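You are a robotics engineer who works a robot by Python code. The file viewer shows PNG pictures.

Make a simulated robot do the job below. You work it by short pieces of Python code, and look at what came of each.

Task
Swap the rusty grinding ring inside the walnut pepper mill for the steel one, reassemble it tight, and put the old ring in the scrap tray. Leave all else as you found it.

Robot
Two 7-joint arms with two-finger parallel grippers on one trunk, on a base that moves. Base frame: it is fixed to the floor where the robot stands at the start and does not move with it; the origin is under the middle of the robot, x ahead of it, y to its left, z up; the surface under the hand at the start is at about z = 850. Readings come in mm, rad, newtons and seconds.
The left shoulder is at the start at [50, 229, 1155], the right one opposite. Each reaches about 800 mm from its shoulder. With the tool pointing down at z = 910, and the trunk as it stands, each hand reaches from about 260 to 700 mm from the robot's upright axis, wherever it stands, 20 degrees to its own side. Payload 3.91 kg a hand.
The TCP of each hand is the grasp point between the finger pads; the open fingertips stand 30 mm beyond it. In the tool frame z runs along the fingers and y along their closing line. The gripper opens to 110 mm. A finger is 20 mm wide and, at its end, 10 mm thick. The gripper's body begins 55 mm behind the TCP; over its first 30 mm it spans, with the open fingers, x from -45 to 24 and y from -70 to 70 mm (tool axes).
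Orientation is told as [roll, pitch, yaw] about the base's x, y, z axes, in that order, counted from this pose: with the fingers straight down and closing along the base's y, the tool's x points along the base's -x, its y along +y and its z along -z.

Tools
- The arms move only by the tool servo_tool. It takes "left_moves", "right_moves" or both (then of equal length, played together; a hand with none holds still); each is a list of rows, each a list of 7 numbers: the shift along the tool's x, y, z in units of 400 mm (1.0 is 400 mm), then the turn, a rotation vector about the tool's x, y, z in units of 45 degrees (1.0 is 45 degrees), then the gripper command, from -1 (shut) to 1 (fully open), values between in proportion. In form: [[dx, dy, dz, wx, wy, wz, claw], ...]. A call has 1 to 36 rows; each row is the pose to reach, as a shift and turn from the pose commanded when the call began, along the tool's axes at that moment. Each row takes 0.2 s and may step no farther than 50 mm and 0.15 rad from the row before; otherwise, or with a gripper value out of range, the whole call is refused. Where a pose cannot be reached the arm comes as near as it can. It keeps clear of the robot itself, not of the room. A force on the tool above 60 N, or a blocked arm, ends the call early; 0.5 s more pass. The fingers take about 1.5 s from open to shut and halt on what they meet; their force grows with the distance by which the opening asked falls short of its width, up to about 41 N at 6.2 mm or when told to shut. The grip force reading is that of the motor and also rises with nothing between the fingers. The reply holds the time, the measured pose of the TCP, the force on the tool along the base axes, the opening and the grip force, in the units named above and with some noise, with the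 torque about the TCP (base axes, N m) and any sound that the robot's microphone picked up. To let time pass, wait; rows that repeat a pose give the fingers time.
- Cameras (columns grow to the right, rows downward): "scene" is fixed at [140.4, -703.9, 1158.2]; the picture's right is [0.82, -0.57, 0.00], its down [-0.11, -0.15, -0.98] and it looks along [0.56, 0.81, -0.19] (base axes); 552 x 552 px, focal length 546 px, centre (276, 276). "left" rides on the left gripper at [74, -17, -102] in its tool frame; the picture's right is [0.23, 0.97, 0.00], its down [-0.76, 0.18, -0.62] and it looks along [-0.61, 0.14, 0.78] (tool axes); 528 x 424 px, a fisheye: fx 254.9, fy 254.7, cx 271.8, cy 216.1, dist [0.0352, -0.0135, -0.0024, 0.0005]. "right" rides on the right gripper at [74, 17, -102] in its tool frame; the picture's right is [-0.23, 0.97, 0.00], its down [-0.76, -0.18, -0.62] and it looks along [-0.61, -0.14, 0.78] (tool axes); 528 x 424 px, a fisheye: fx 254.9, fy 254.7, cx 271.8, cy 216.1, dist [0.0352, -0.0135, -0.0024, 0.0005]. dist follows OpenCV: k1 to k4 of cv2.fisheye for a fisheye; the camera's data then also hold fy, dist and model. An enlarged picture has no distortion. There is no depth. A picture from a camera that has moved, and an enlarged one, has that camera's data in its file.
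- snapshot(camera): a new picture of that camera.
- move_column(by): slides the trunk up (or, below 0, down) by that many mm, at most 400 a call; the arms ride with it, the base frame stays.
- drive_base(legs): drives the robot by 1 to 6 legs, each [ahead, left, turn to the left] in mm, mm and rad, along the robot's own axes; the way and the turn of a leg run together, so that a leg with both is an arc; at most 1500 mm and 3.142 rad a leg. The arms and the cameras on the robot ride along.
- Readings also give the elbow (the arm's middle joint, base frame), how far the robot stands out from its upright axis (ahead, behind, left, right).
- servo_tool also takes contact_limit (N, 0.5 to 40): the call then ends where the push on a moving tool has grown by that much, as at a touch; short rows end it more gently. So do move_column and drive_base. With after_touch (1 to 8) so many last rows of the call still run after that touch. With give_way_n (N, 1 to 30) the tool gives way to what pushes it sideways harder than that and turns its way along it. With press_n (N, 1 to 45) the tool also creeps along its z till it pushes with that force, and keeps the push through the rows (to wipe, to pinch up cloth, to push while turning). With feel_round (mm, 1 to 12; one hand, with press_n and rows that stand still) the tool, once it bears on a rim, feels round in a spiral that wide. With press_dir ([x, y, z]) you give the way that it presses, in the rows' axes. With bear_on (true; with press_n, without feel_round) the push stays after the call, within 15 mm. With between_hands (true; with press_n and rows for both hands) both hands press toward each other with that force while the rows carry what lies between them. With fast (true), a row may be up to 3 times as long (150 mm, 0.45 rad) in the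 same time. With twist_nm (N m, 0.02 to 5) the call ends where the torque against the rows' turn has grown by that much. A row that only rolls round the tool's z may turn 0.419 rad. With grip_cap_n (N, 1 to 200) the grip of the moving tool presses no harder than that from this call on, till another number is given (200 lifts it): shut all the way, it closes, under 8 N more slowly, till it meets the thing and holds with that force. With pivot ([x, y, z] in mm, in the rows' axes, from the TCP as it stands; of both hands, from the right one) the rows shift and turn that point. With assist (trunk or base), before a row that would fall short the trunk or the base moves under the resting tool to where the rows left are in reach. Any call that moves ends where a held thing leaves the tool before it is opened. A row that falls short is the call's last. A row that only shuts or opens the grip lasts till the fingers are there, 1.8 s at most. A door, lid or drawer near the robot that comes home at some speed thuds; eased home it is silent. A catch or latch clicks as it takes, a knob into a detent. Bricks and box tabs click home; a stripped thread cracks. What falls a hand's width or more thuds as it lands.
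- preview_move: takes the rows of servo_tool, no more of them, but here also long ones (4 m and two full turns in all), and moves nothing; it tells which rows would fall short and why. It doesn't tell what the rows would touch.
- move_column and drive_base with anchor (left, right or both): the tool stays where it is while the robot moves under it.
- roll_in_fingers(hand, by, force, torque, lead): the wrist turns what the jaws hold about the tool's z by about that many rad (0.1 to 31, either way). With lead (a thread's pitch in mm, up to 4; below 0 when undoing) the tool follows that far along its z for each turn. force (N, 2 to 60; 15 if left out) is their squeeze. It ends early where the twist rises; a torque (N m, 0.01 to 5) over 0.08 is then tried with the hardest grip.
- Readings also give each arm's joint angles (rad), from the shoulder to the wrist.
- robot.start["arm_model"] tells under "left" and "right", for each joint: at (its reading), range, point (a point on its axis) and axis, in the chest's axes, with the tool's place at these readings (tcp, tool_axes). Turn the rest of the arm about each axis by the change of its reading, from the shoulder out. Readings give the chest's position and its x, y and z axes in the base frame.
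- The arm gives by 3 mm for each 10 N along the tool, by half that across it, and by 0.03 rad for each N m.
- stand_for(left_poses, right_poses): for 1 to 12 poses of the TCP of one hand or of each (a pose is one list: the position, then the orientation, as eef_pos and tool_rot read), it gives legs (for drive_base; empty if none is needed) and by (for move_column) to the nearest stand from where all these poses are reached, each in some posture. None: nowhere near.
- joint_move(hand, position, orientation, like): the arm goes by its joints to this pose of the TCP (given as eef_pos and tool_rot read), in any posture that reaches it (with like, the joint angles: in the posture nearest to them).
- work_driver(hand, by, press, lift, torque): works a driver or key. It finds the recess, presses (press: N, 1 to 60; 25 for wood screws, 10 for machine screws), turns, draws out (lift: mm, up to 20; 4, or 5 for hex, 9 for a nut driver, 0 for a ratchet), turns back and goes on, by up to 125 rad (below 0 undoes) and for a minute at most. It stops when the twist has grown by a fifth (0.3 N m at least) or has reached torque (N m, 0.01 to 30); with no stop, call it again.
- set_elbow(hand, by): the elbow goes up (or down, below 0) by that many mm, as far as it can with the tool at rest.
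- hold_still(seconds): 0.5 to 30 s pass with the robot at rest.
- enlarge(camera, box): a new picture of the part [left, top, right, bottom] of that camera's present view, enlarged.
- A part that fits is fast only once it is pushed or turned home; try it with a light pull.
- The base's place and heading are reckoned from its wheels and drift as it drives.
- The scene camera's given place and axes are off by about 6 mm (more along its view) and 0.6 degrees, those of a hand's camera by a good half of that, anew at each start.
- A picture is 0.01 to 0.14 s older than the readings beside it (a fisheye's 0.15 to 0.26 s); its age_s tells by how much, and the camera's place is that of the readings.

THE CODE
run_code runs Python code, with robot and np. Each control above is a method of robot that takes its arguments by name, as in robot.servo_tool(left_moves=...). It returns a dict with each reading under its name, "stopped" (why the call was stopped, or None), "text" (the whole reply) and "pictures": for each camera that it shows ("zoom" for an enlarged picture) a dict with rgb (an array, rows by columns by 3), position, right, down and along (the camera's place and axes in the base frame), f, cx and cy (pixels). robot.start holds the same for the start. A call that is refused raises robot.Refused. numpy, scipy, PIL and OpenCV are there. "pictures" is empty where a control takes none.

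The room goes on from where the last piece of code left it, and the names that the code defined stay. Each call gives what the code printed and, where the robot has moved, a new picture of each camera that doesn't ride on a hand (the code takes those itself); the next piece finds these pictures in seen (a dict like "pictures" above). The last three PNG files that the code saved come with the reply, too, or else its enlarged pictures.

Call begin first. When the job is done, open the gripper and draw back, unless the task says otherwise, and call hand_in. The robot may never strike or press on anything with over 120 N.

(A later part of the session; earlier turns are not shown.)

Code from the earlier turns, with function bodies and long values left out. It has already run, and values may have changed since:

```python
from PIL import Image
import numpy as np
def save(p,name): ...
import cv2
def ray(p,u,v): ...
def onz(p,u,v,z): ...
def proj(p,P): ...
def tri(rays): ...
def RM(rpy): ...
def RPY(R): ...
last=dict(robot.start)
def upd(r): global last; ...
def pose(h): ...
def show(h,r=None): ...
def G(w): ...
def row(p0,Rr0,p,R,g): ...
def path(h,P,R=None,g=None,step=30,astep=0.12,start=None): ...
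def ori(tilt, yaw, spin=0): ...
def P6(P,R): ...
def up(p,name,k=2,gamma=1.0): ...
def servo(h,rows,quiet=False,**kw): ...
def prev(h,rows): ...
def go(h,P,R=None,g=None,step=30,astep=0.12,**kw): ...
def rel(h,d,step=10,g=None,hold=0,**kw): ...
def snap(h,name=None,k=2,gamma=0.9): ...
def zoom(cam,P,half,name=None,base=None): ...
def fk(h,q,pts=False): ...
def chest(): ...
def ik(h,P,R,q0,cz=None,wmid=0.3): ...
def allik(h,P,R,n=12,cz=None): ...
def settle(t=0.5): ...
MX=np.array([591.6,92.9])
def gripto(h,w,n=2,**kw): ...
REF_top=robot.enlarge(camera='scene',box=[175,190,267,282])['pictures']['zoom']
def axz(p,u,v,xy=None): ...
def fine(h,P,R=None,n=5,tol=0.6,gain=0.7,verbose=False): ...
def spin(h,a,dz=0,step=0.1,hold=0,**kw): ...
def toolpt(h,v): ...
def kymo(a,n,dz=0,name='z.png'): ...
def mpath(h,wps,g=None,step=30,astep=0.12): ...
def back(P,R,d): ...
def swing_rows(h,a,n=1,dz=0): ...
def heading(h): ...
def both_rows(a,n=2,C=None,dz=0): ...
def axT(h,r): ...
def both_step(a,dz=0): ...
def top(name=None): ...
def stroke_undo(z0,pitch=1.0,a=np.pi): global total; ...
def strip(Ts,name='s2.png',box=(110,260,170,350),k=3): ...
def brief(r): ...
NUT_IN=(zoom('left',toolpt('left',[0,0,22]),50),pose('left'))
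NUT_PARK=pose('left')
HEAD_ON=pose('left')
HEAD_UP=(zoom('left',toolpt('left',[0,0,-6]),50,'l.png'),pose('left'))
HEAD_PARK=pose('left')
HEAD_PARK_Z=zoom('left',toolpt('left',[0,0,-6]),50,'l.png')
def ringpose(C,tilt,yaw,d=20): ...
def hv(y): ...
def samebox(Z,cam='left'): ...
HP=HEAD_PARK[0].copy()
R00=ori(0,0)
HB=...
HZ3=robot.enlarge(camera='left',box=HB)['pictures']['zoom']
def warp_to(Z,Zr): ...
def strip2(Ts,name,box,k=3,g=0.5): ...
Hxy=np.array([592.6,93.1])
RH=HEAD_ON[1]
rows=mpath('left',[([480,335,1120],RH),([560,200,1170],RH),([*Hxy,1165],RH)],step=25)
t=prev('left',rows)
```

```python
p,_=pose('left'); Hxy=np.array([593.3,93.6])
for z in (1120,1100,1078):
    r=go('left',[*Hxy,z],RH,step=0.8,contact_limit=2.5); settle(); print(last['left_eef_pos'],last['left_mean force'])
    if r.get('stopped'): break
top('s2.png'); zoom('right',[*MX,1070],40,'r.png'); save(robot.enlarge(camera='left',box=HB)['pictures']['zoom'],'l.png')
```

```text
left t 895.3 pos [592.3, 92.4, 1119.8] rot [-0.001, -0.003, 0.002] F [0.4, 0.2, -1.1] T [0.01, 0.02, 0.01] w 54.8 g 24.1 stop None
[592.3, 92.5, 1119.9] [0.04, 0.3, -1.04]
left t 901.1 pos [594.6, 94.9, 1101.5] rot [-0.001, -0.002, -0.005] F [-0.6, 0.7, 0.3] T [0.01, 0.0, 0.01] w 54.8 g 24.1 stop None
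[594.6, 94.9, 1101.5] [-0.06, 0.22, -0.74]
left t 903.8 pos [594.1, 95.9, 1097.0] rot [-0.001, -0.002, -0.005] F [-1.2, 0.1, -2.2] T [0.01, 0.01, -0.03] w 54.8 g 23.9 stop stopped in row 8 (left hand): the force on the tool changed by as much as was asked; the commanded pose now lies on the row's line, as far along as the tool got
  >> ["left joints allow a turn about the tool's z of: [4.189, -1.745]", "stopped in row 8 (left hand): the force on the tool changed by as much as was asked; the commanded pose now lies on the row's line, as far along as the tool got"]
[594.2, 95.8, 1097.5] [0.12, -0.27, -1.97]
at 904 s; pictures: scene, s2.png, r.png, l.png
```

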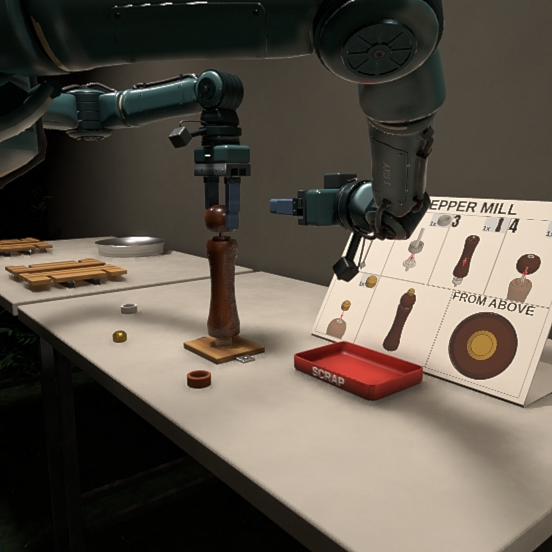

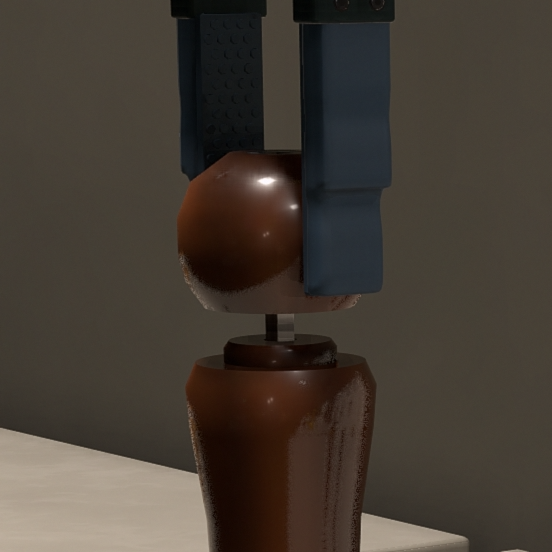

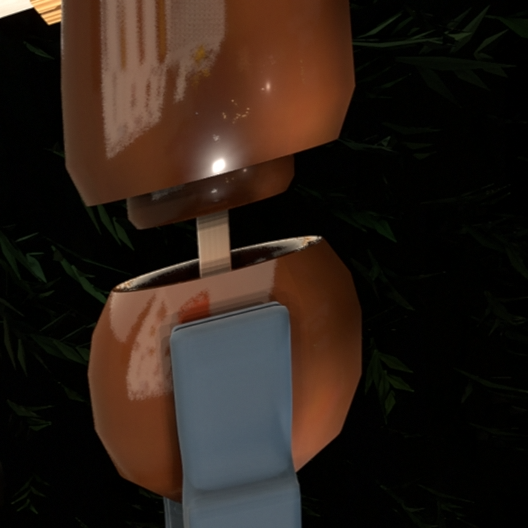

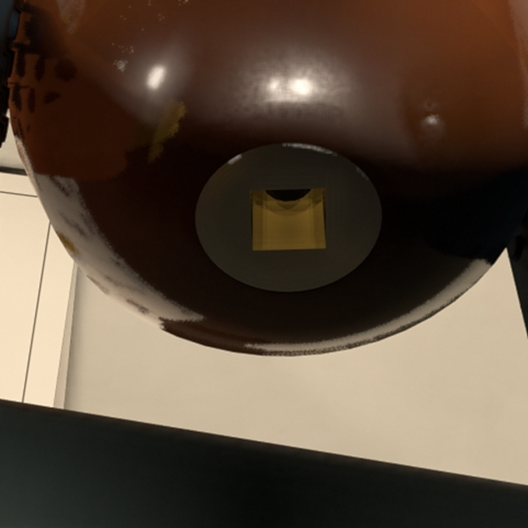

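```python
rel('left',[-1.0,-2.0,0.3],step=0.7,hold=2); settle(); show('left'); print(last['left_mean force'])
for k in range(4):
    p,_=pose('left')
    if p[2]<1080.8: break
    d=np.r_[0.6*(np.array([592.8,93.2])-p[:2]),max(-6,1078.5-p[2])]
    r=rel('left',d,step=0.6,contact_limit=4); settle(); print(last['left_eef_pos'],last['left_mean force'])
    if r.get('stopped'): break
top('s2.png'); save(robot.enlarge(camera='left',box=HB)['pictures']['zoom'],'l.png')
```

```text
left t 905.7 pos [593.7, 93.3, 1096.0] rot [-0.001, -0.002, -0.005] F [-0.1, 0.4, -0.8] T [-0.03, -0.06, 0.02] w 54.8 g 24.0 stop None
left t 906.2 pos [593.6, 93.3, 1096.0] rot [-0.001, -0.002, -0.005] F [0.2, -0.1, -0.2] T [-0.03, -0.03, -0.01] w 54.8 g 23.8 stop None
[0.59, 0.34, -0.36]
left t 908.8 pos [592.0, 92.2, 1090.9] rot [0.001, -0.002, -0.005] F [-0.3, 0.6, 0.3] T [0.0, -0.02, -0.02] w 54.8 g 23.4 stop None
[592.0, 92.2, 1090.6] [0.09, 0.33, 0.34]
left t 911.6 pos [592.8, 93.4, 1086.1] rot [0.001, -0.002, -0.005] F [0.9, 0.2, -0.2] T [0.04, 0.01, -0.02] w 54.8 g 23.9 stop None
[592.8, 93.4, 1086.0] [0.31, 0.29, 0.22]
left t 915.1 pos [592.9, 93.0, 1080.3] rot [0.001, -0.002, -0.005] F [-0.3, 0.4, 0.5] T [0.04, 0.04, 0.0] w 54.8 g 24.1 stop stopped in row 11 (left hand): the force on the tool changed by as much as was asked; the commanded pose now lies on the row's line, as far along as the tool got
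  >> ["left joints allow a turn about the tool's z of: [4.189, -1.745]", "stopped in row 11 (left hand): the force on the tool changed by as much as was asked; the commanded pose now lies on the row's line, as far along as the tool got"]
[593.4, 92.8, 1080.3] [-0.6, 0.42, 0.1]
at 916 s; pictures: scene, s2.png, l.png
```

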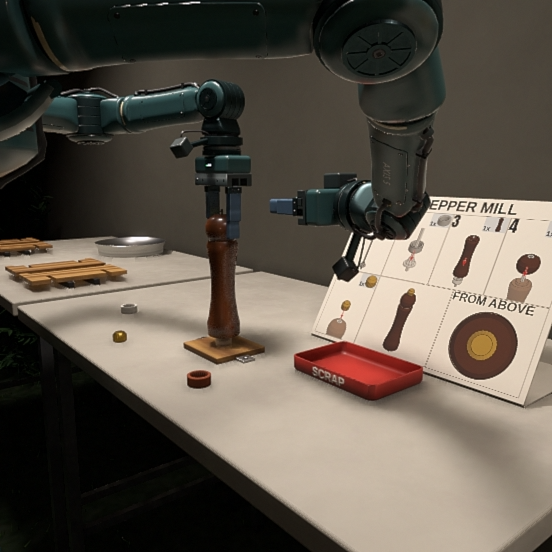

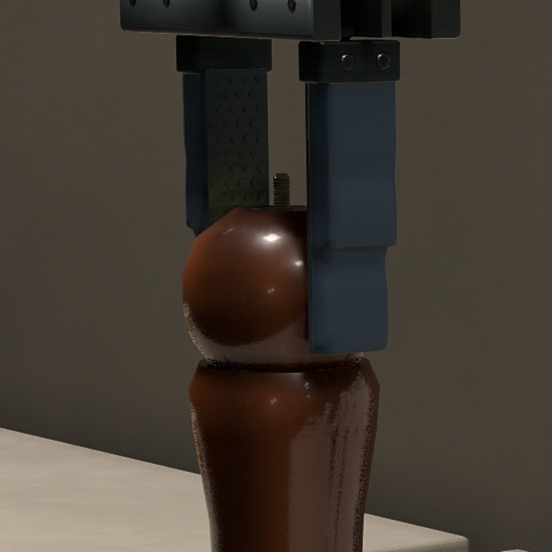

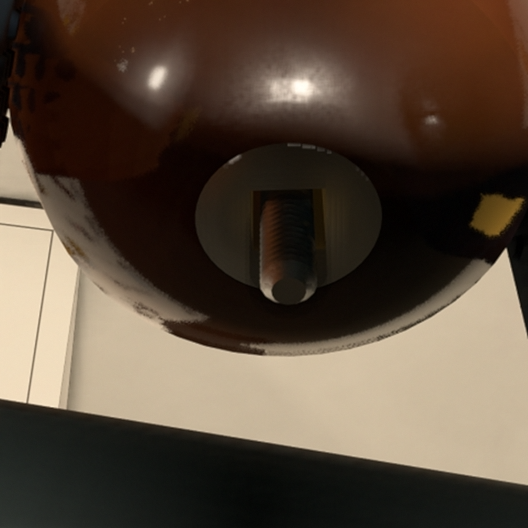

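```python
rel('left',[-0.5,0,-1.2],step=0.5,hold=3); print(last['left_mean force'])
gripto('left',76)
rel('left',[0,0,80],step=8,contact_limit=4)
TH=top(); strip([warp_to(REF_top,TH),TH],box=(100,420,160,400),k=3)
NP=NUT_PARK[0].copy()
rows=mpath('left',[([480,250,1150],R00),([NP[0],NP[1],930],R00)],step=30,g=G(45)); t=prev('left',rows); print(len(rows),t)
if 'every row' in t:
    servo('left',rows)
    fine('left',NP+[0,0,25],R00,n=2)
    go('left',NP+[0,0,1],R00,step=3,contact_limit=3)
    fine('left',NP,NUT_PARK[1],n=4)
    NB=[222,128,322,228]
    NZ2=robot.enlarge(camera='left',box=NB)['pictures']['zoom']
    strip2([warp_to(NUT_IN[0],NZ2),NZ2],'l.png',(60,460,80,480),k=2,g=0.8)
```

```text
left t 916.9 pos [593.0, 93.0, 1080.2] rot [-0.001, -0.001, -0.005] F [-1.0, -0.1, 3.0] T [0.09, 0.03, -0.03] w 54.8 g 24.4 stop None
[-0.23, 0.49, 2.06]
left t 917.9 pos [592.8, 92.8, 1079.7] rot [-0.001, -0.001, -0.005] F [-0.7, -0.3, -0.1] T [0.02, 0.0, -0.01] w 75.6 g 0.1 stop None
left t 921.5 pos [592.1, 92.4, 1161.2] rot [-0.001, -0.001, -0.005] F [-1.1, 0.1, -0.4] T [-0.01, 0.0, 0.01] w 75.6 g 0.0 stop None
15 every row is in reach
left t 925.0 pos [461.3, 247.7, 929.2] rot [0.001, -0.005, 0.002] F [-0.8, -0.3, -0.7] T [0.0, 0.01, 0.01] w 44.9 g 0.0 stop None
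left t 927.7 pos [460.8, 250.1, 907.8] rot [-0.004, 0.006, 0.001] F [-0.4, -0.1, -0.3] T [-0.01, -0.04, -0.01] w 44.9 g 0.1 stop None
left t 929.9 pos [459.8, 250.0, 881.5] rot [0.004, 0.002, 0.001] F [-0.1, 0.1, 0.1] T [-0.03, 0.03, 0.0] w 44.9 g 0.0 stop None
left t 934.1 pos [462.3, 248.3, 883.9] rot [0.005, 0.002, -0.006] F [1.0, 0.1, -0.3] T [0.04, 0.01, 0.0] w 44.9 g 0.1 stop None
at 934 s; pictures: scene, s2.png, l.png
```

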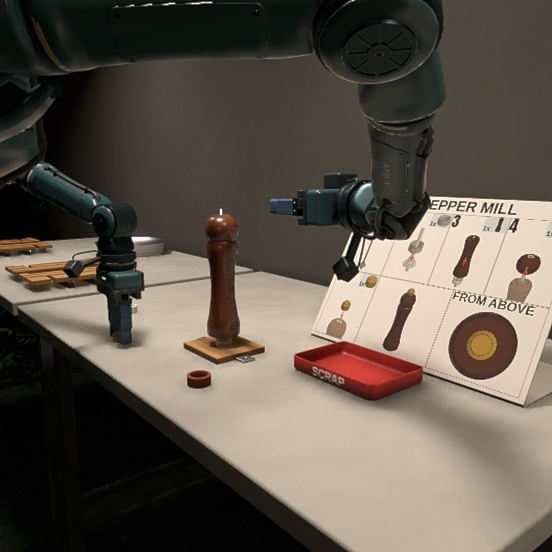

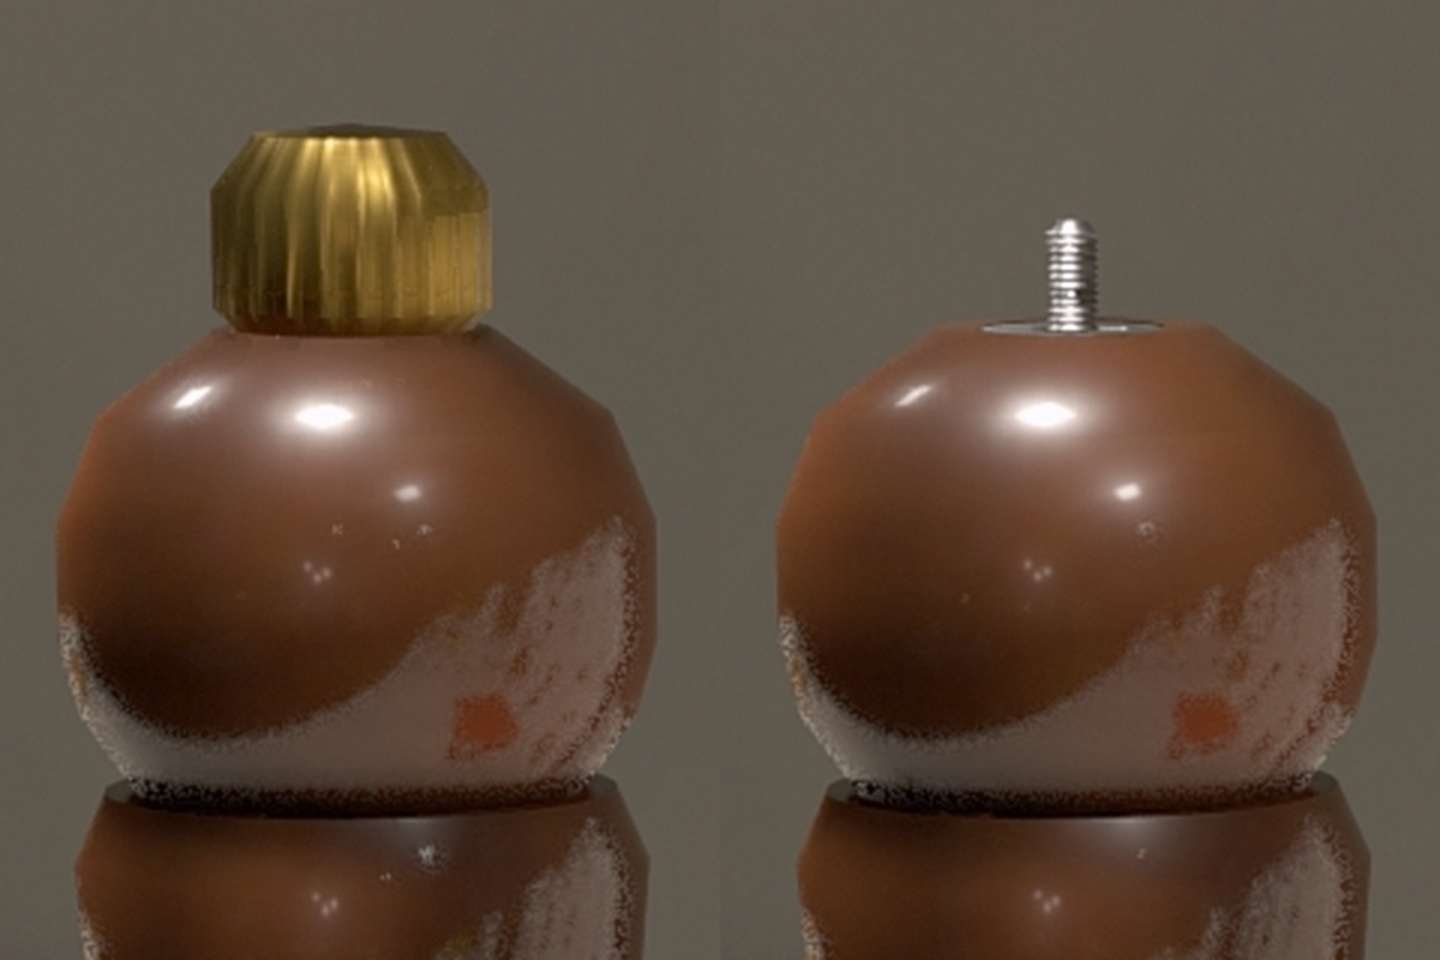

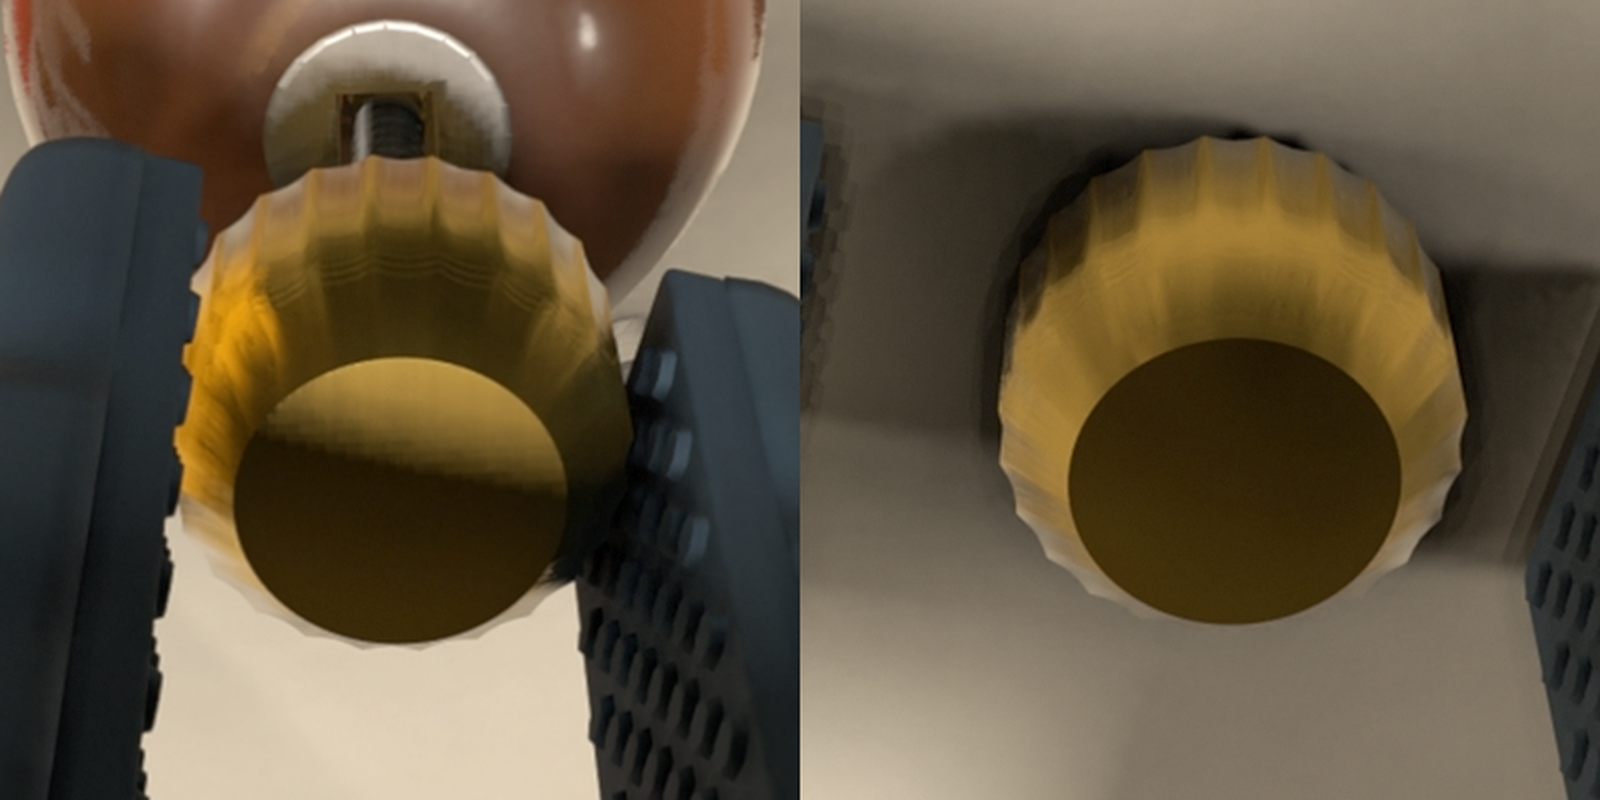

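```python
rel('left',[-0.9,1.0,-0.7],step=2,hold=2)
gripto('left',32); gripto('left',0,grip_cap_n=25); settle(); show('left'); NUT_G2=pose('left')
rel('left',[0,0,30],step=5,hold=2)
NZ3=robot.enlarge(camera='left',box=NB)['pictures']['zoom']
strip2([warp_to(NUT_IN[0],NZ3),NZ3],'l.png',(60,460,80,480),k=2,g=0.8)
```

```text
left t 934.8 pos [460.4, 248.9, 882.0] rot [0.004, 0.002, -0.006] F [-0.2, -0.8, 0.1] T [0.01, 0.0, 0.03] w 44.9 g 0.0 stop None
left t 936.3 pos [460.3, 249.0, 882.0] rot [0.004, 0.002, -0.006] F [-0.6, 1.0, -0.4] T [0.06, 0.02, -0.01] w 31.3 g 0.0 stop None
left t 937.3 pos [460.3, 249.1, 882.0] rot [0.004, 0.002, -0.006] F [0.2, -0.4, 0.1] T [0.01, 0.01, -0.02] w 25.2 g 22.6 stop None
left t 937.8 pos [460.3, 249.1, 882.0] rot [0.004, 0.002, -0.006] F [-0.9, 0.2, 1.1] T [0.0, 0.01, 0.01] w 25.2 g 21.8 stop None
left t 939.5 pos [459.7, 251.0, 912.9] rot [0.004, 0.002, -0.006] F [-0.4, -0.5, 0.0] T [-0.01, 0.01, 0.0] w 25.2 g 22.5 stop None
at 940 s; pictures: scene, l.png
```

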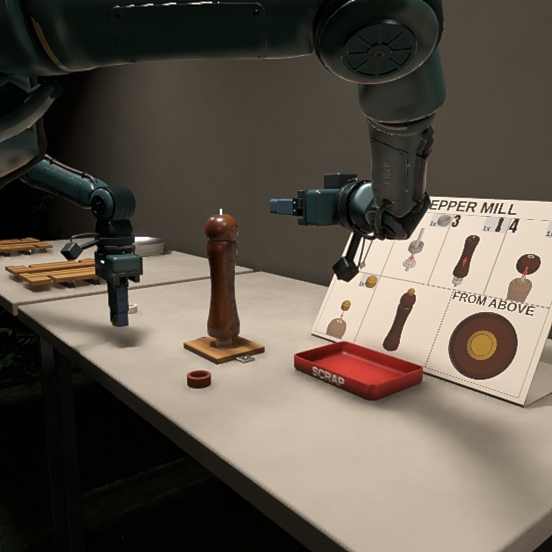

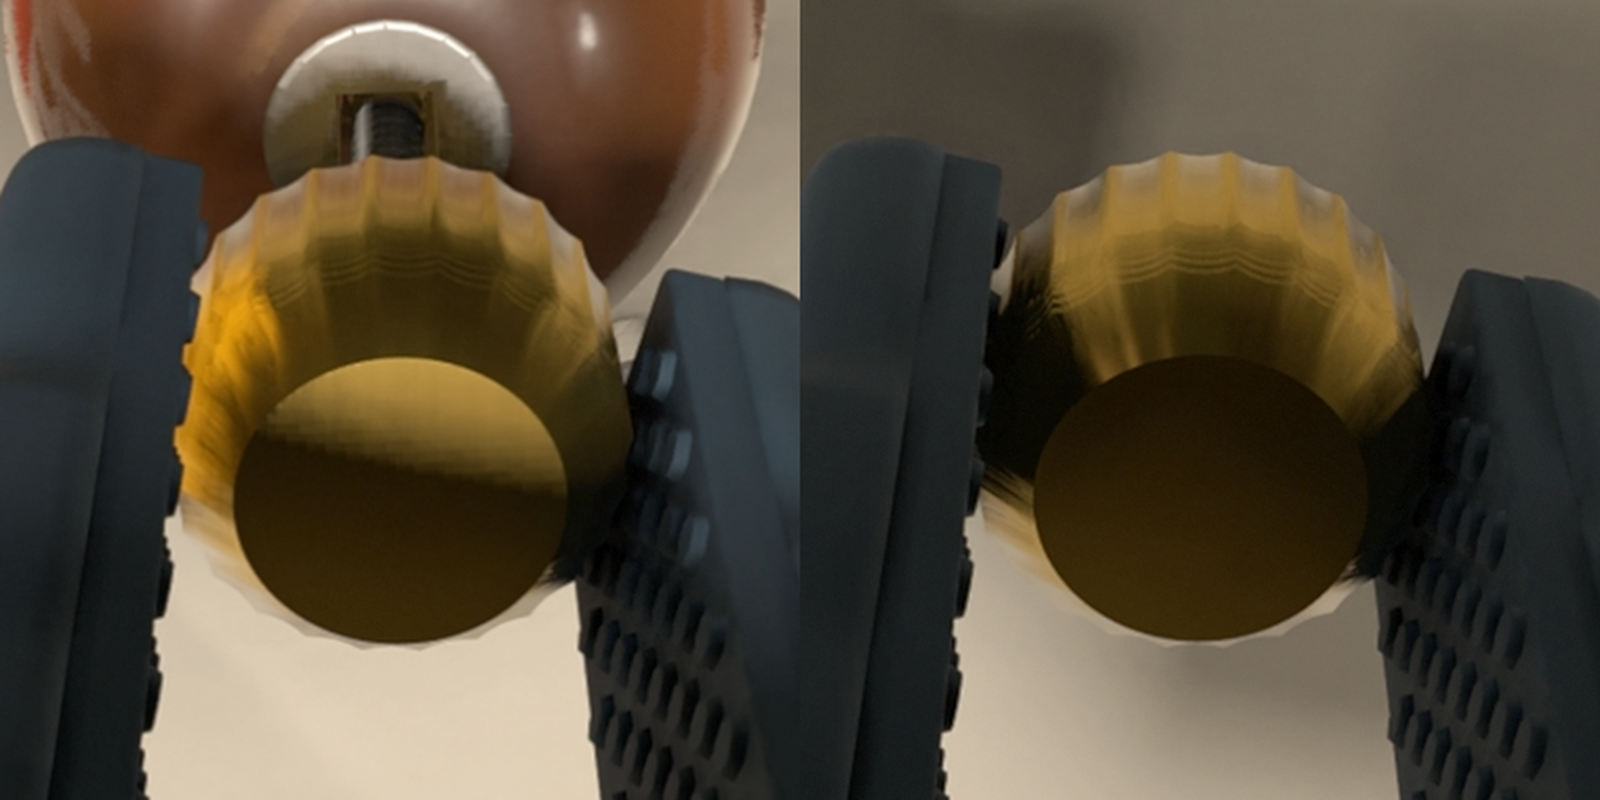

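```python
Nxy=np.array([591.4,93.2]); RN=ori(0,0)
rows=mpath('left',[([480,250,1150],RN),([*Nxy,1165],RN)],step=25); t=prev('left',rows); print(len(rows),t)
if 'every row' in t:
    servo('left',rows)
    fine('left',[*Nxy,1145],RN,n=2)
    fine('left',[*Nxy,1132.5],RN,n=6,gain=0.6,verbose=True)
    a=top(); strip([a],box=(70,260,170,390),k=4); zoom('right',[*MX,1100],30,'r.png')
```

```text
18 every row is in reach
left t 943.6 pos [593.0, 92.4, 1167.0] rot [0.004, 0.002, 0.002] F [-0.3, 0.8, -1.3] T [-0.01, 0.0, 0.01] w 25.2 g 21.8 stop None
left t 946.4 pos [592.1, 95.3, 1144.0] rot [-0.003, 0.007, 0.002] F [-0.6, 0.5, -0.7] T [-0.04, 0.04, 0.0] w 25.2 g 22.0 stop None
    [ 592.    95.3 1144. ] [-0.003, 0.007, 0.002] [131.5, 0.5, 1260.7]
    [ 590.    91.  1132.9] [-0.001, -0.006, 0.002] [131.5, 0.5, 1260.7]
    [ 591.6   93.8 1133.1] [0.004, 0.0, 0.0] [131.5, 0.5, 1260.7]
    [ 590.8   92.3 1131.9] [0.002, 0.0, 0.0] [131.5, 0.5, 1260.7]
    [ 590.8   92.4 1131.9] [0.002, 0.0, 0.0] [131.5, 0.5, 1260.7]
    [ 592.1   93.5 1133.5] [0.002, 0.0, 0.0] [131.5, 0.5, 1260.7]
left t 952.9 pos [592.5, 93.4, 1132.0] rot [-0.007, -0.002, -0.001] F [0.2, 0.3, -0.4] T [-0.01, -0.04, -0.02] w 25.2 g 22.3 stop None
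at 953 s; pictures: scene, s2.png, r.png
```

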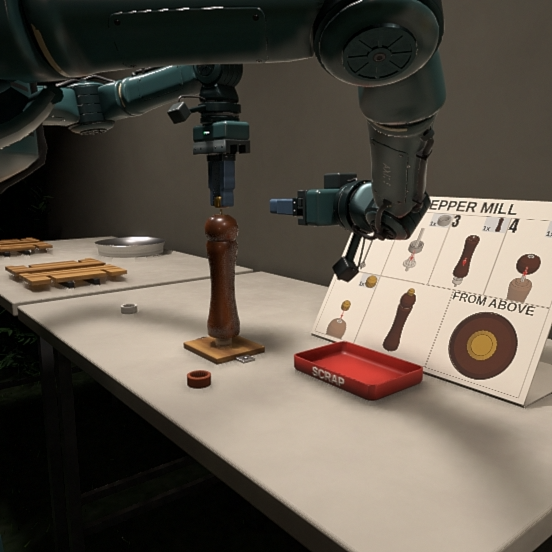

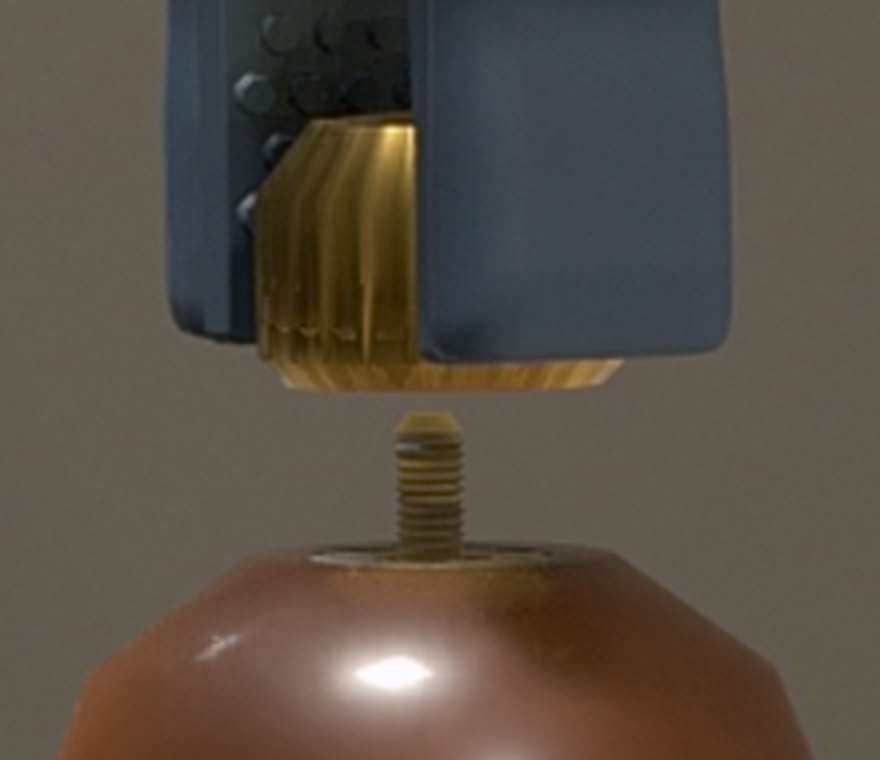

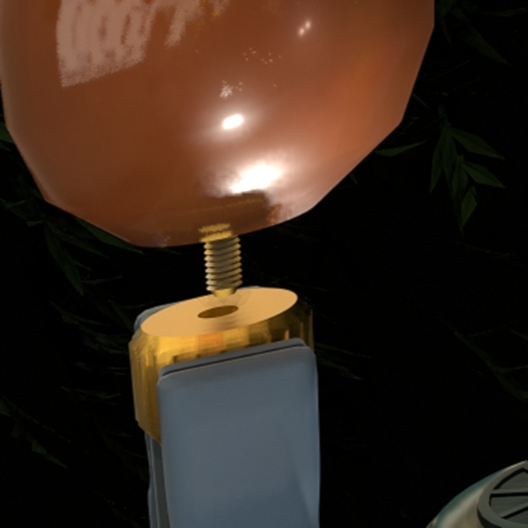

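```python
rel('left',[-0.6,0.1,-0.4],step=2,hold=2); settle(); show('left')
a=top(); strip([a],box=(70,260,170,390),k=4); zoom('right',[*MX,1100],30,'r.png');
```

```text
left t 953.6 pos [591.1, 93.1, 1131.8] rot [-0.007, -0.002, -0.001] F [-0.4, -0.1, -0.6] T [-0.01, 0.01, 0.02] w 25.2 g 22.1 stop None
left t 954.1 pos [591.2, 93.2, 1131.8] rot [-0.007, -0.002, -0.001] F [0.9, -0.8, -0.1] T [-0.01, 0.0, 0.0] w 25.2 g 21.8 stop None
at 954 s; pictures: scene, s2.png, r.png
```

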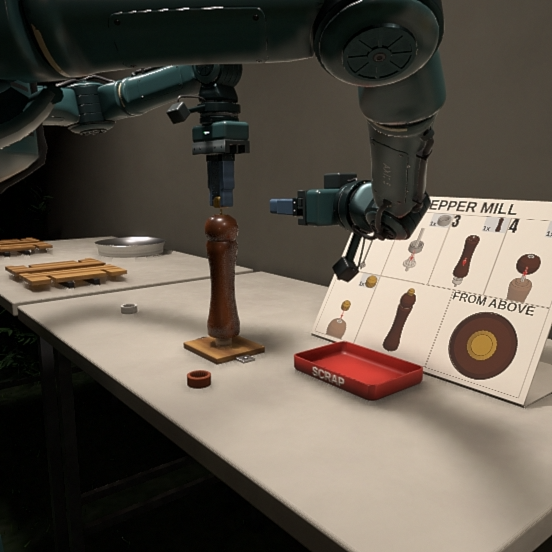

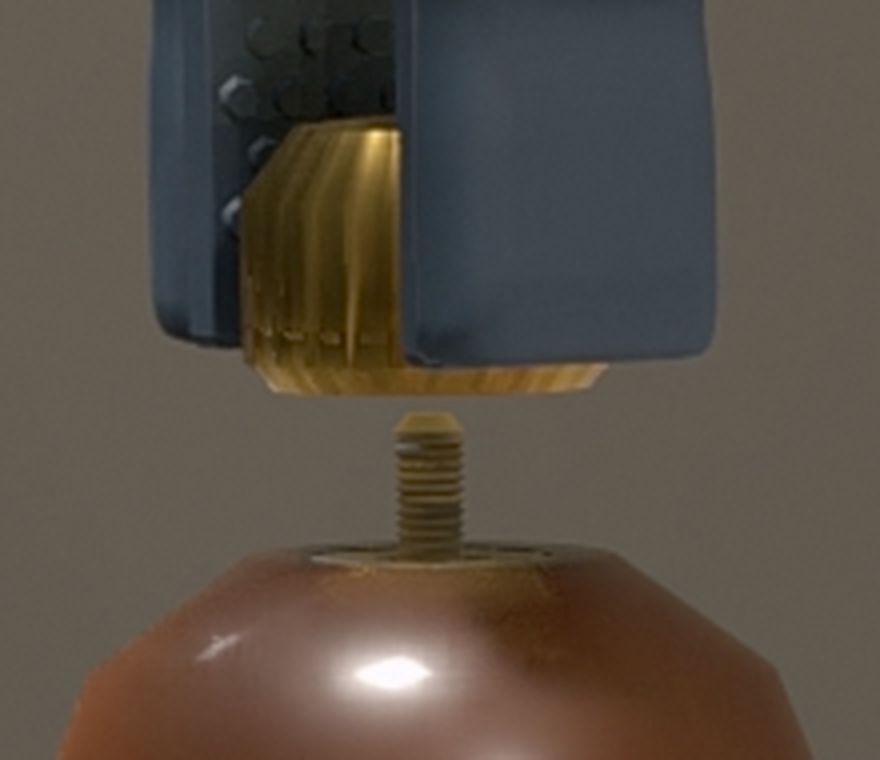

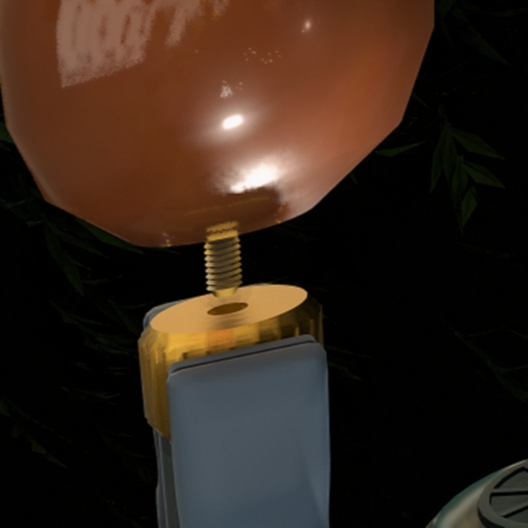

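```python
r=rel('left',[0,0,-11],step=0.6,contact_limit=3); settle(); show('left'); print(last['left_mean force'])
a=top(); strip([a],box=(70,260,170,390),k=4); zoom('right',[*MX,1100],30,'r.png');
```

```text
left t 957.8 pos [591.1, 93.1, 1124.0] rot [-0.006, -0.002, -0.001] F [0.0, 0.4, -0.2] T [0.07, 0.03, -0.03] w 25.2 g 21.7 stop stopped in row 16 (left hand): the force on the tool changed by as much as was asked; the commanded pose now lies on the row's line, as far along as the tool got
  >> ["left joints allow a turn about the tool's z of: [4.189, -1.745]", "stopped in row 16 (left hand): the force on the tool changed by as much as was asked; the commanded pose now lies on the row's line, as far along as the tool got"]
left t 958.3 pos [591.1, 93.1, 1124.0] rot [-0.006, -0.002, -0.001] F [-0.1, -0.2, -0.1] T [0.04, -0.01, -0.02] w 25.2 g 22.0 stop None
[0.14, 0.43, 0.17]
at 958 s; pictures: scene, s2.png, r.png
```

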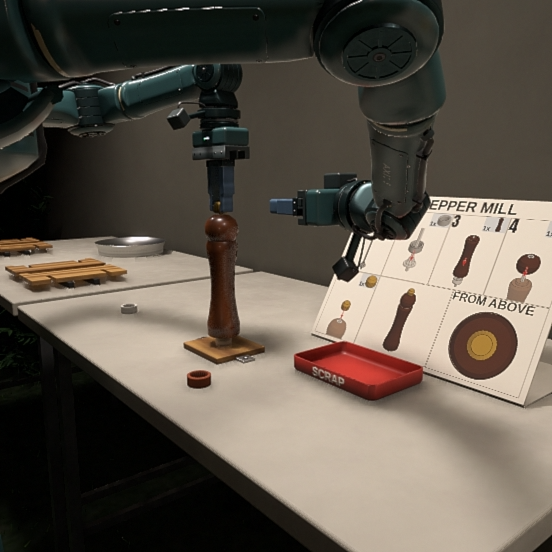

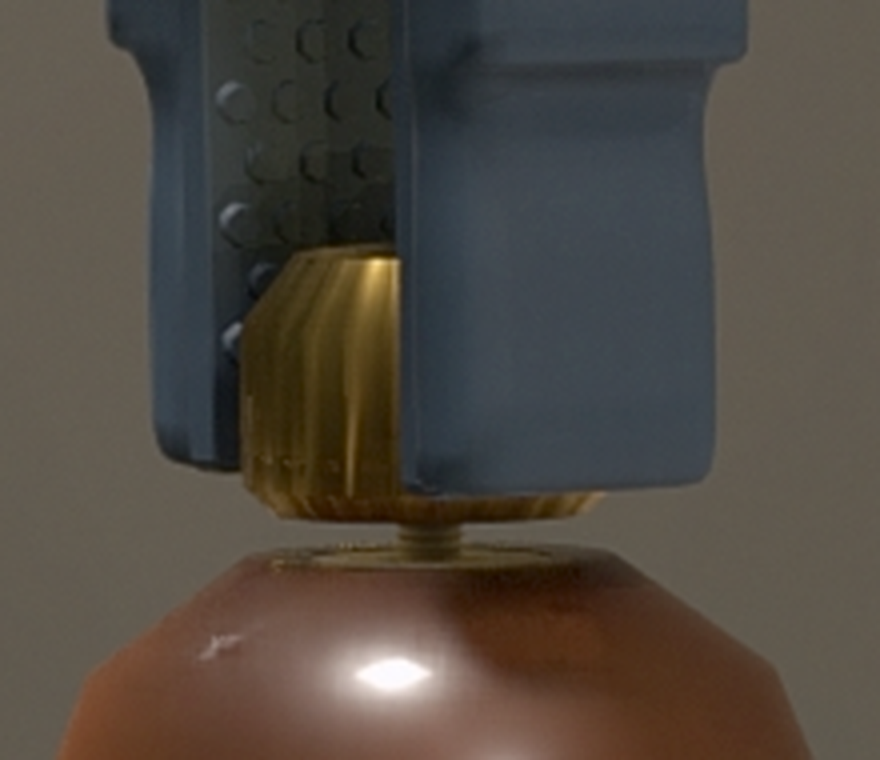

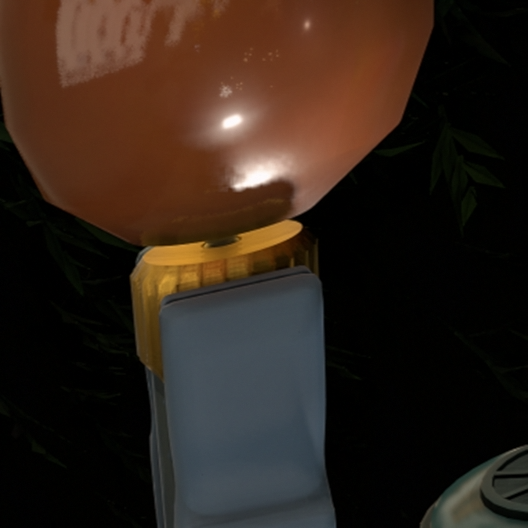

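```python
rel('left',[0,0,-1.2],step=0.6,hold=2); print(last['left_mean force'])
spin('left',-np.pi/2,step=0.2,hold=2)
turns=0
Ts=[top()]
for k in range(2): spin('left',np.pi/2,dz=0.25,step=0.15,hold=2,twist_nm=0.15)
turns+=0.5; Ts.append(top())
def stroke_in(z0):
    global turns
    gripto('left',36,quiet=True)
    spin('left',heading('left')*np.pi/180-np.pi/2,step=0.35,quiet=True)
    fine('left',[591.3,93.1,z0],ori(0,90),n=3,tol=1.0)
    gripto('left',0,grip_cap_n=25,quiet=True)
    rel('left',[0,0,-0.8],step=0.8,hold=1,quiet=True)
    h0=heading('left')
    for k in range(2):
        r=spin('left',np.pi/2,dz=0.25,step=0.15,hold=2,twist_nm=0.12)
        if r.get('stopped'): break
    turns+=(h0-heading('left'))/360
    return r
r=stroke_in(1122.5); Ts.append(top())
strip(Ts,box=(110,240,190,370),k=3); print(turns)
```

```text
left t 959.1 pos [591.0, 93.1, 1124.0] rot [-0.006, -0.002, -0.001] F [-0.1, 0.5, 2.8] T [0.06, 0.01, 0.03] w 25.2 g 22.5 stop None
[-0.02, -0.17, 2.45]
left t 961.2 pos [590.9, 92.7, 1123.8] rot [0.0, 0.003, 1.565] F [0.8, -0.5, 0.6] T [0.03, 0.0, -0.1] w 25.2 g 22.6 stop None
left t 964.0 pos [591.1, 93.0, 1123.6] rot [-0.007, -0.002, -0.001] F [-0.8, -0.5, 0.0] T [0.03, 0.03, -0.02] w 25.2 g 21.5 stop None
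left t 966.6 pos [591.5, 93.4, 1124.0] rot [0.001, -0.006, -1.573] F [-0.4, 0.5, -0.6] T [0.0, 0.04, 0.05] w 25.2 g 21.7 stop None
left t 970.2 pos [591.7, 92.4, 1122.4] rot [-0.003, 0.001, 1.568] F [0.0, -0.4, -0.3] T [0.0, 0.0, -0.01] w 36.3 g 0.0 stop None
left t 974.5 pos [589.6, 92.1, 1122.2] rot [-0.004, 0.001, -0.003] F [0.1, -0.3, 3.9] T [0.07, 0.04, 0.05] w 25.4 g 22.6 stop None
left t 977.2 pos [589.2, 92.5, 1122.0] rot [-0.001, -0.008, -1.577] F [0.4, 0.4, 2.8] T [0.0, -0.02, 0.06] w 25.4 g 21.9 stop None
1.000544046716581
at 977 s; pictures: scene, s2.png
```

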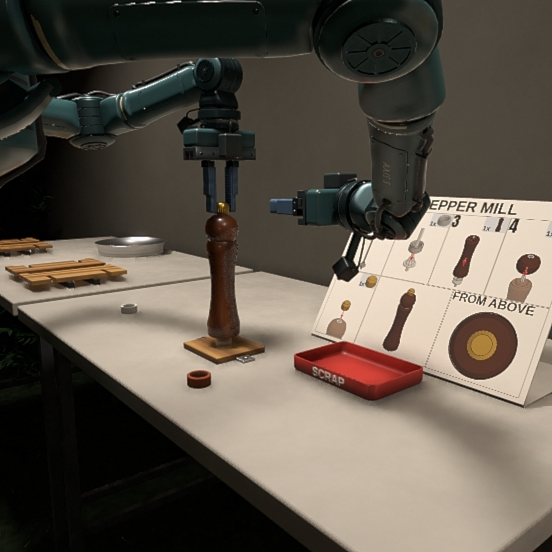

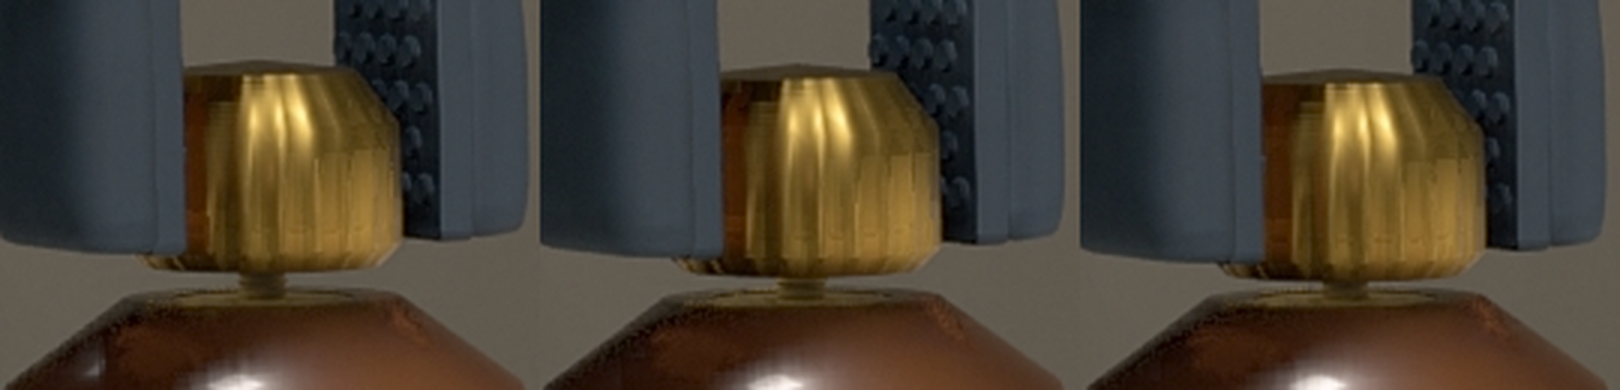

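```python
Ts=[]
for k in range(7):
    r=stroke_in(1122.8-turns*1.0); Ts.append(top()); print('turns',round(turns,2))
    if r.get('stopped'): break
strip(Ts[-3:],box=(110,240,190,370),k=3)
```

```text
left t 983.9 pos [591.5, 92.7, 1121.6] rot [0.004, 0.001, 1.567] F [-0.3, -0.7, -0.1] T [0.0, 0.01, 0.02] w 36.1 g 0.0 stop None
left t 988.5 pos [591.4, 92.5, 1121.4] rot [0.001, 0.001, -0.005] F [-0.9, -0.3, 2.9] T [0.01, 0.02, 0.02] w 25.2 g 22.3 stop None
left t 991.4 pos [591.5, 92.8, 1121.2] rot [0.003, -0.001, -1.573] F [0.4, -0.8, 3.2] T [0.04, 0.02, 0.02] w 25.2 g 21.6 stop None
turns 1.5
left t 998.8 pos [591.4, 92.5, 1120.6] rot [0.005, -0.003, 1.567] F [-0.4, 0.4, 0.4] T [-0.02, -0.02, 0.02] w 36.2 g 0.0 stop None
left t 1003.3 pos [592.3, 95.9, 1121.5] rot [-0.003, 0.004, -0.002] F [-0.8, -1.2, 1.4] T [-0.08, 0.02, 0.02] w 25.4 g 22.3 stop None
left t 1006.0 pos [593.1, 93.3, 1119.3] rot [-0.004, 0.004, -1.576] F [-0.4, -0.3, 2.1] T [-0.08, -0.04, -0.04] w 25.4 g 22.2 stop None
turns 2.0
left t 1012.5 pos [593.3, 93.1, 1121.7] rot [-0.001, 0.006, 1.561] F [-0.3, -0.3, -0.3] T [-0.01, -0.04, 0.0] w 36.2 g 0.1 stop None
left t 1016.7 pos [592.0, 92.7, 1120.7] rot [0.001, 0.003, -0.001] F [-1.0, 0.5, 3.5] T [0.03, 0.06, 0.02] w 25.2 g 24.1 stop None
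left t 1019.4 pos [591.0, 93.6, 1120.0] rot [0.0, -0.003, -1.573] F [-1.0, 0.8, 2.4] T [0.03, 0.0, -0.02] w 25.2 g 24.1 stop None
turns 2.5
left t 1026.2 pos [590.9, 92.1, 1120.6] rot [0.001, 0.0, 1.568] F [0.3, -0.3, 0.1] T [0.0, -0.02, -0.03] w 36.4 g 0.1 stop None
left t 1030.5 pos [591.3, 92.4, 1121.3] rot [0.001, 0.002, -0.006] F [0.4, 0.3, 2.3] T [0.0, 0.04, 0.03] w 25.1 g 21.8 stop None
left t 1033.2 pos [591.1, 92.6, 1120.9] rot [-0.001, 0.005, -1.578] F [-0.6, 0.5, 3.1] T [0.01, 0.01, -0.01] w 25.1 g 21.5 stop None
turns 3.0
left t 1036.9 pos [590.9, 92.5, 1119.5] rot [0.0, 0.002, 1.571] F [0.1, -0.4, -0.7] T [-0.01, 0.0, -0.02] w 36.2 g 0.1 stop None
left t 1041.3 pos [590.3, 92.6, 1119.3] rot [0.001, 0.0, -0.007] F [-0.8, 0.7, 2.6] T [0.08, 0.09, 0.01] w 25.3 g 22.7 stop None
left t 1044.1 pos [589.6, 93.1, 1119.3] rot [0.001, 0.002, -1.578] F [0.6, 0.1, 3.9] T [0.03, 0.02, 0.02] w 25.3 g 22.4 stop None
turns 3.5
left t 1050.6 pos [589.3, 92.7, 1119.0] rot [-0.002, 0.003, 1.571] F [0.6, -0.1, 0.6] T [-0.01, 0.0, -0.01] w 36.2 g 0.1 stop None
left t 1055.0 pos [589.7, 91.6, 1118.6] rot [0.005, 0.001, -0.005] F [-0.1, 0.9, -1.3] T [-0.02, 0.02, 0.02] w 25.1 g 22.6 stop None
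left t 1058.5 pos [589.3, 92.4, 1118.7] rot [0.002, -0.001, -1.577] F [-0.3, 1.3, 3.3] T [0.0, 0.02, 0.08] w 25.1 g 21.8 stop None
turns 4.0
left t 1065.3 pos [591.6, 91.5, 1118.9] rot [0.004, 0.003, 1.566] F [-1.0, 0.1, -0.3] T [0.04, -0.01, 0.0] w 36.2 g 0.1 stop None
left t 1068.7 pos [591.5, 91.5, 1118.9] rot [0.004, 0.003, 1.209] F [0.0, -0.4, -0.3] T [0.01, 0.02, 0.04] w 24.9 g 22.6 stop stopped in row 4 (left hand): the torque grew by the amount asked; the commanded pose is now the measured one
  >> ["left joints allow a turn about the tool's z of: [5.236, -0.524]", 'stopped in row 4 (left hand): the torque grew by the amount asked; the commanded pose is now the measured one']
turns 4.06
at 1069 s; pictures: scene, s2.png
```

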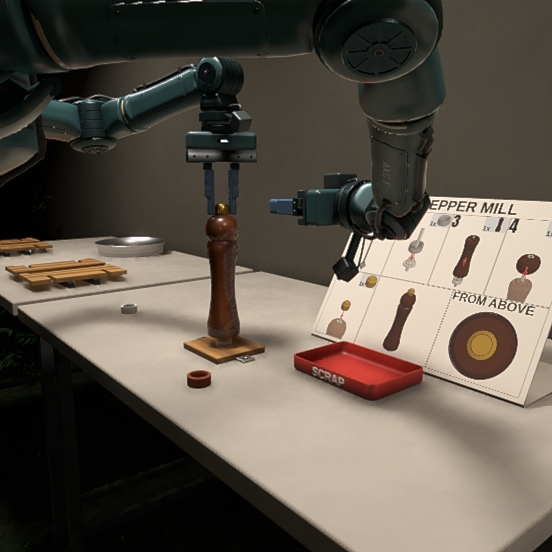

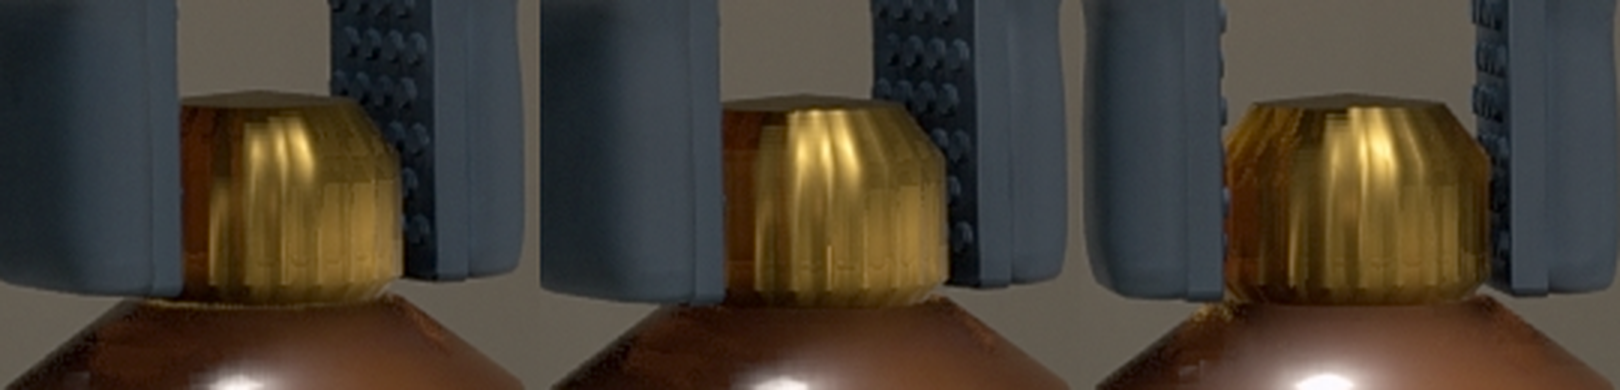

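```python
gripto('left',0,grip_cap_n=200); settle(); show('left')
kymo(0.06,14)
```

```text
left t 1069.1 pos [591.4, 91.5, 1118.9] rot [0.004, 0.003, 1.209] F [0.6, -0.1, 0.1] T [-0.02, -0.02, 0.0] w 25.2 g 39.8 stop None
left t 1069.6 pos [591.4, 91.5, 1118.9] rot [0.004, 0.003, 1.209] F [-0.5, -0.3, -0.3] T [0.02, -0.03, 0.02] w 25.2 g 40.0 stop None
(1.152, 0.1, -0.1, 25.2, [591.6, 93.4, 1119.3])
(1.093, 0.09, 1.1, 25.2, [591.5, 93.3, 1119.3])
(1.033, 0.16, -0.6, 25.2, [592.5, 92.2, 1118.0])
(0.972, 0.14, 0.7, 25.2, [592.3, 92.1, 1117.9])
(0.909, 0.12, -0.3, 25.2, [590.8, 92.3, 1119.8])
(0.849, 0.14, -0.1, 25.2, [591.1, 92.1, 1119.8])
(0.791, 0.11, -1.0, 25.2, [590.8, 92.2, 1119.8])
(0.73, 0.18, 0.6, 25.2, [590.8, 92.2, 1119.8])
(0.674, 0.15, 0.5, 25.2, [591.3, 91.8, 1119.8])
(0.611, 0.16, -0.3, 25.2, [590.6, 92.5, 1119.8])
(0.554, 0.17, -0.1, 25.2, [591.3, 91.8, 1118.7])
(0.49, 0.16, -0.5, 25.2, [591.0, 91.8, 1118.7])
(0.433, 0.18, 0.0, 25.2, [590.8, 91.8, 1118.7])
(0.373, 0.19, -0.3, 25.2, [591.1, 92.8, 1118.8])
at 1085 s; pictures: scene, z.png
```

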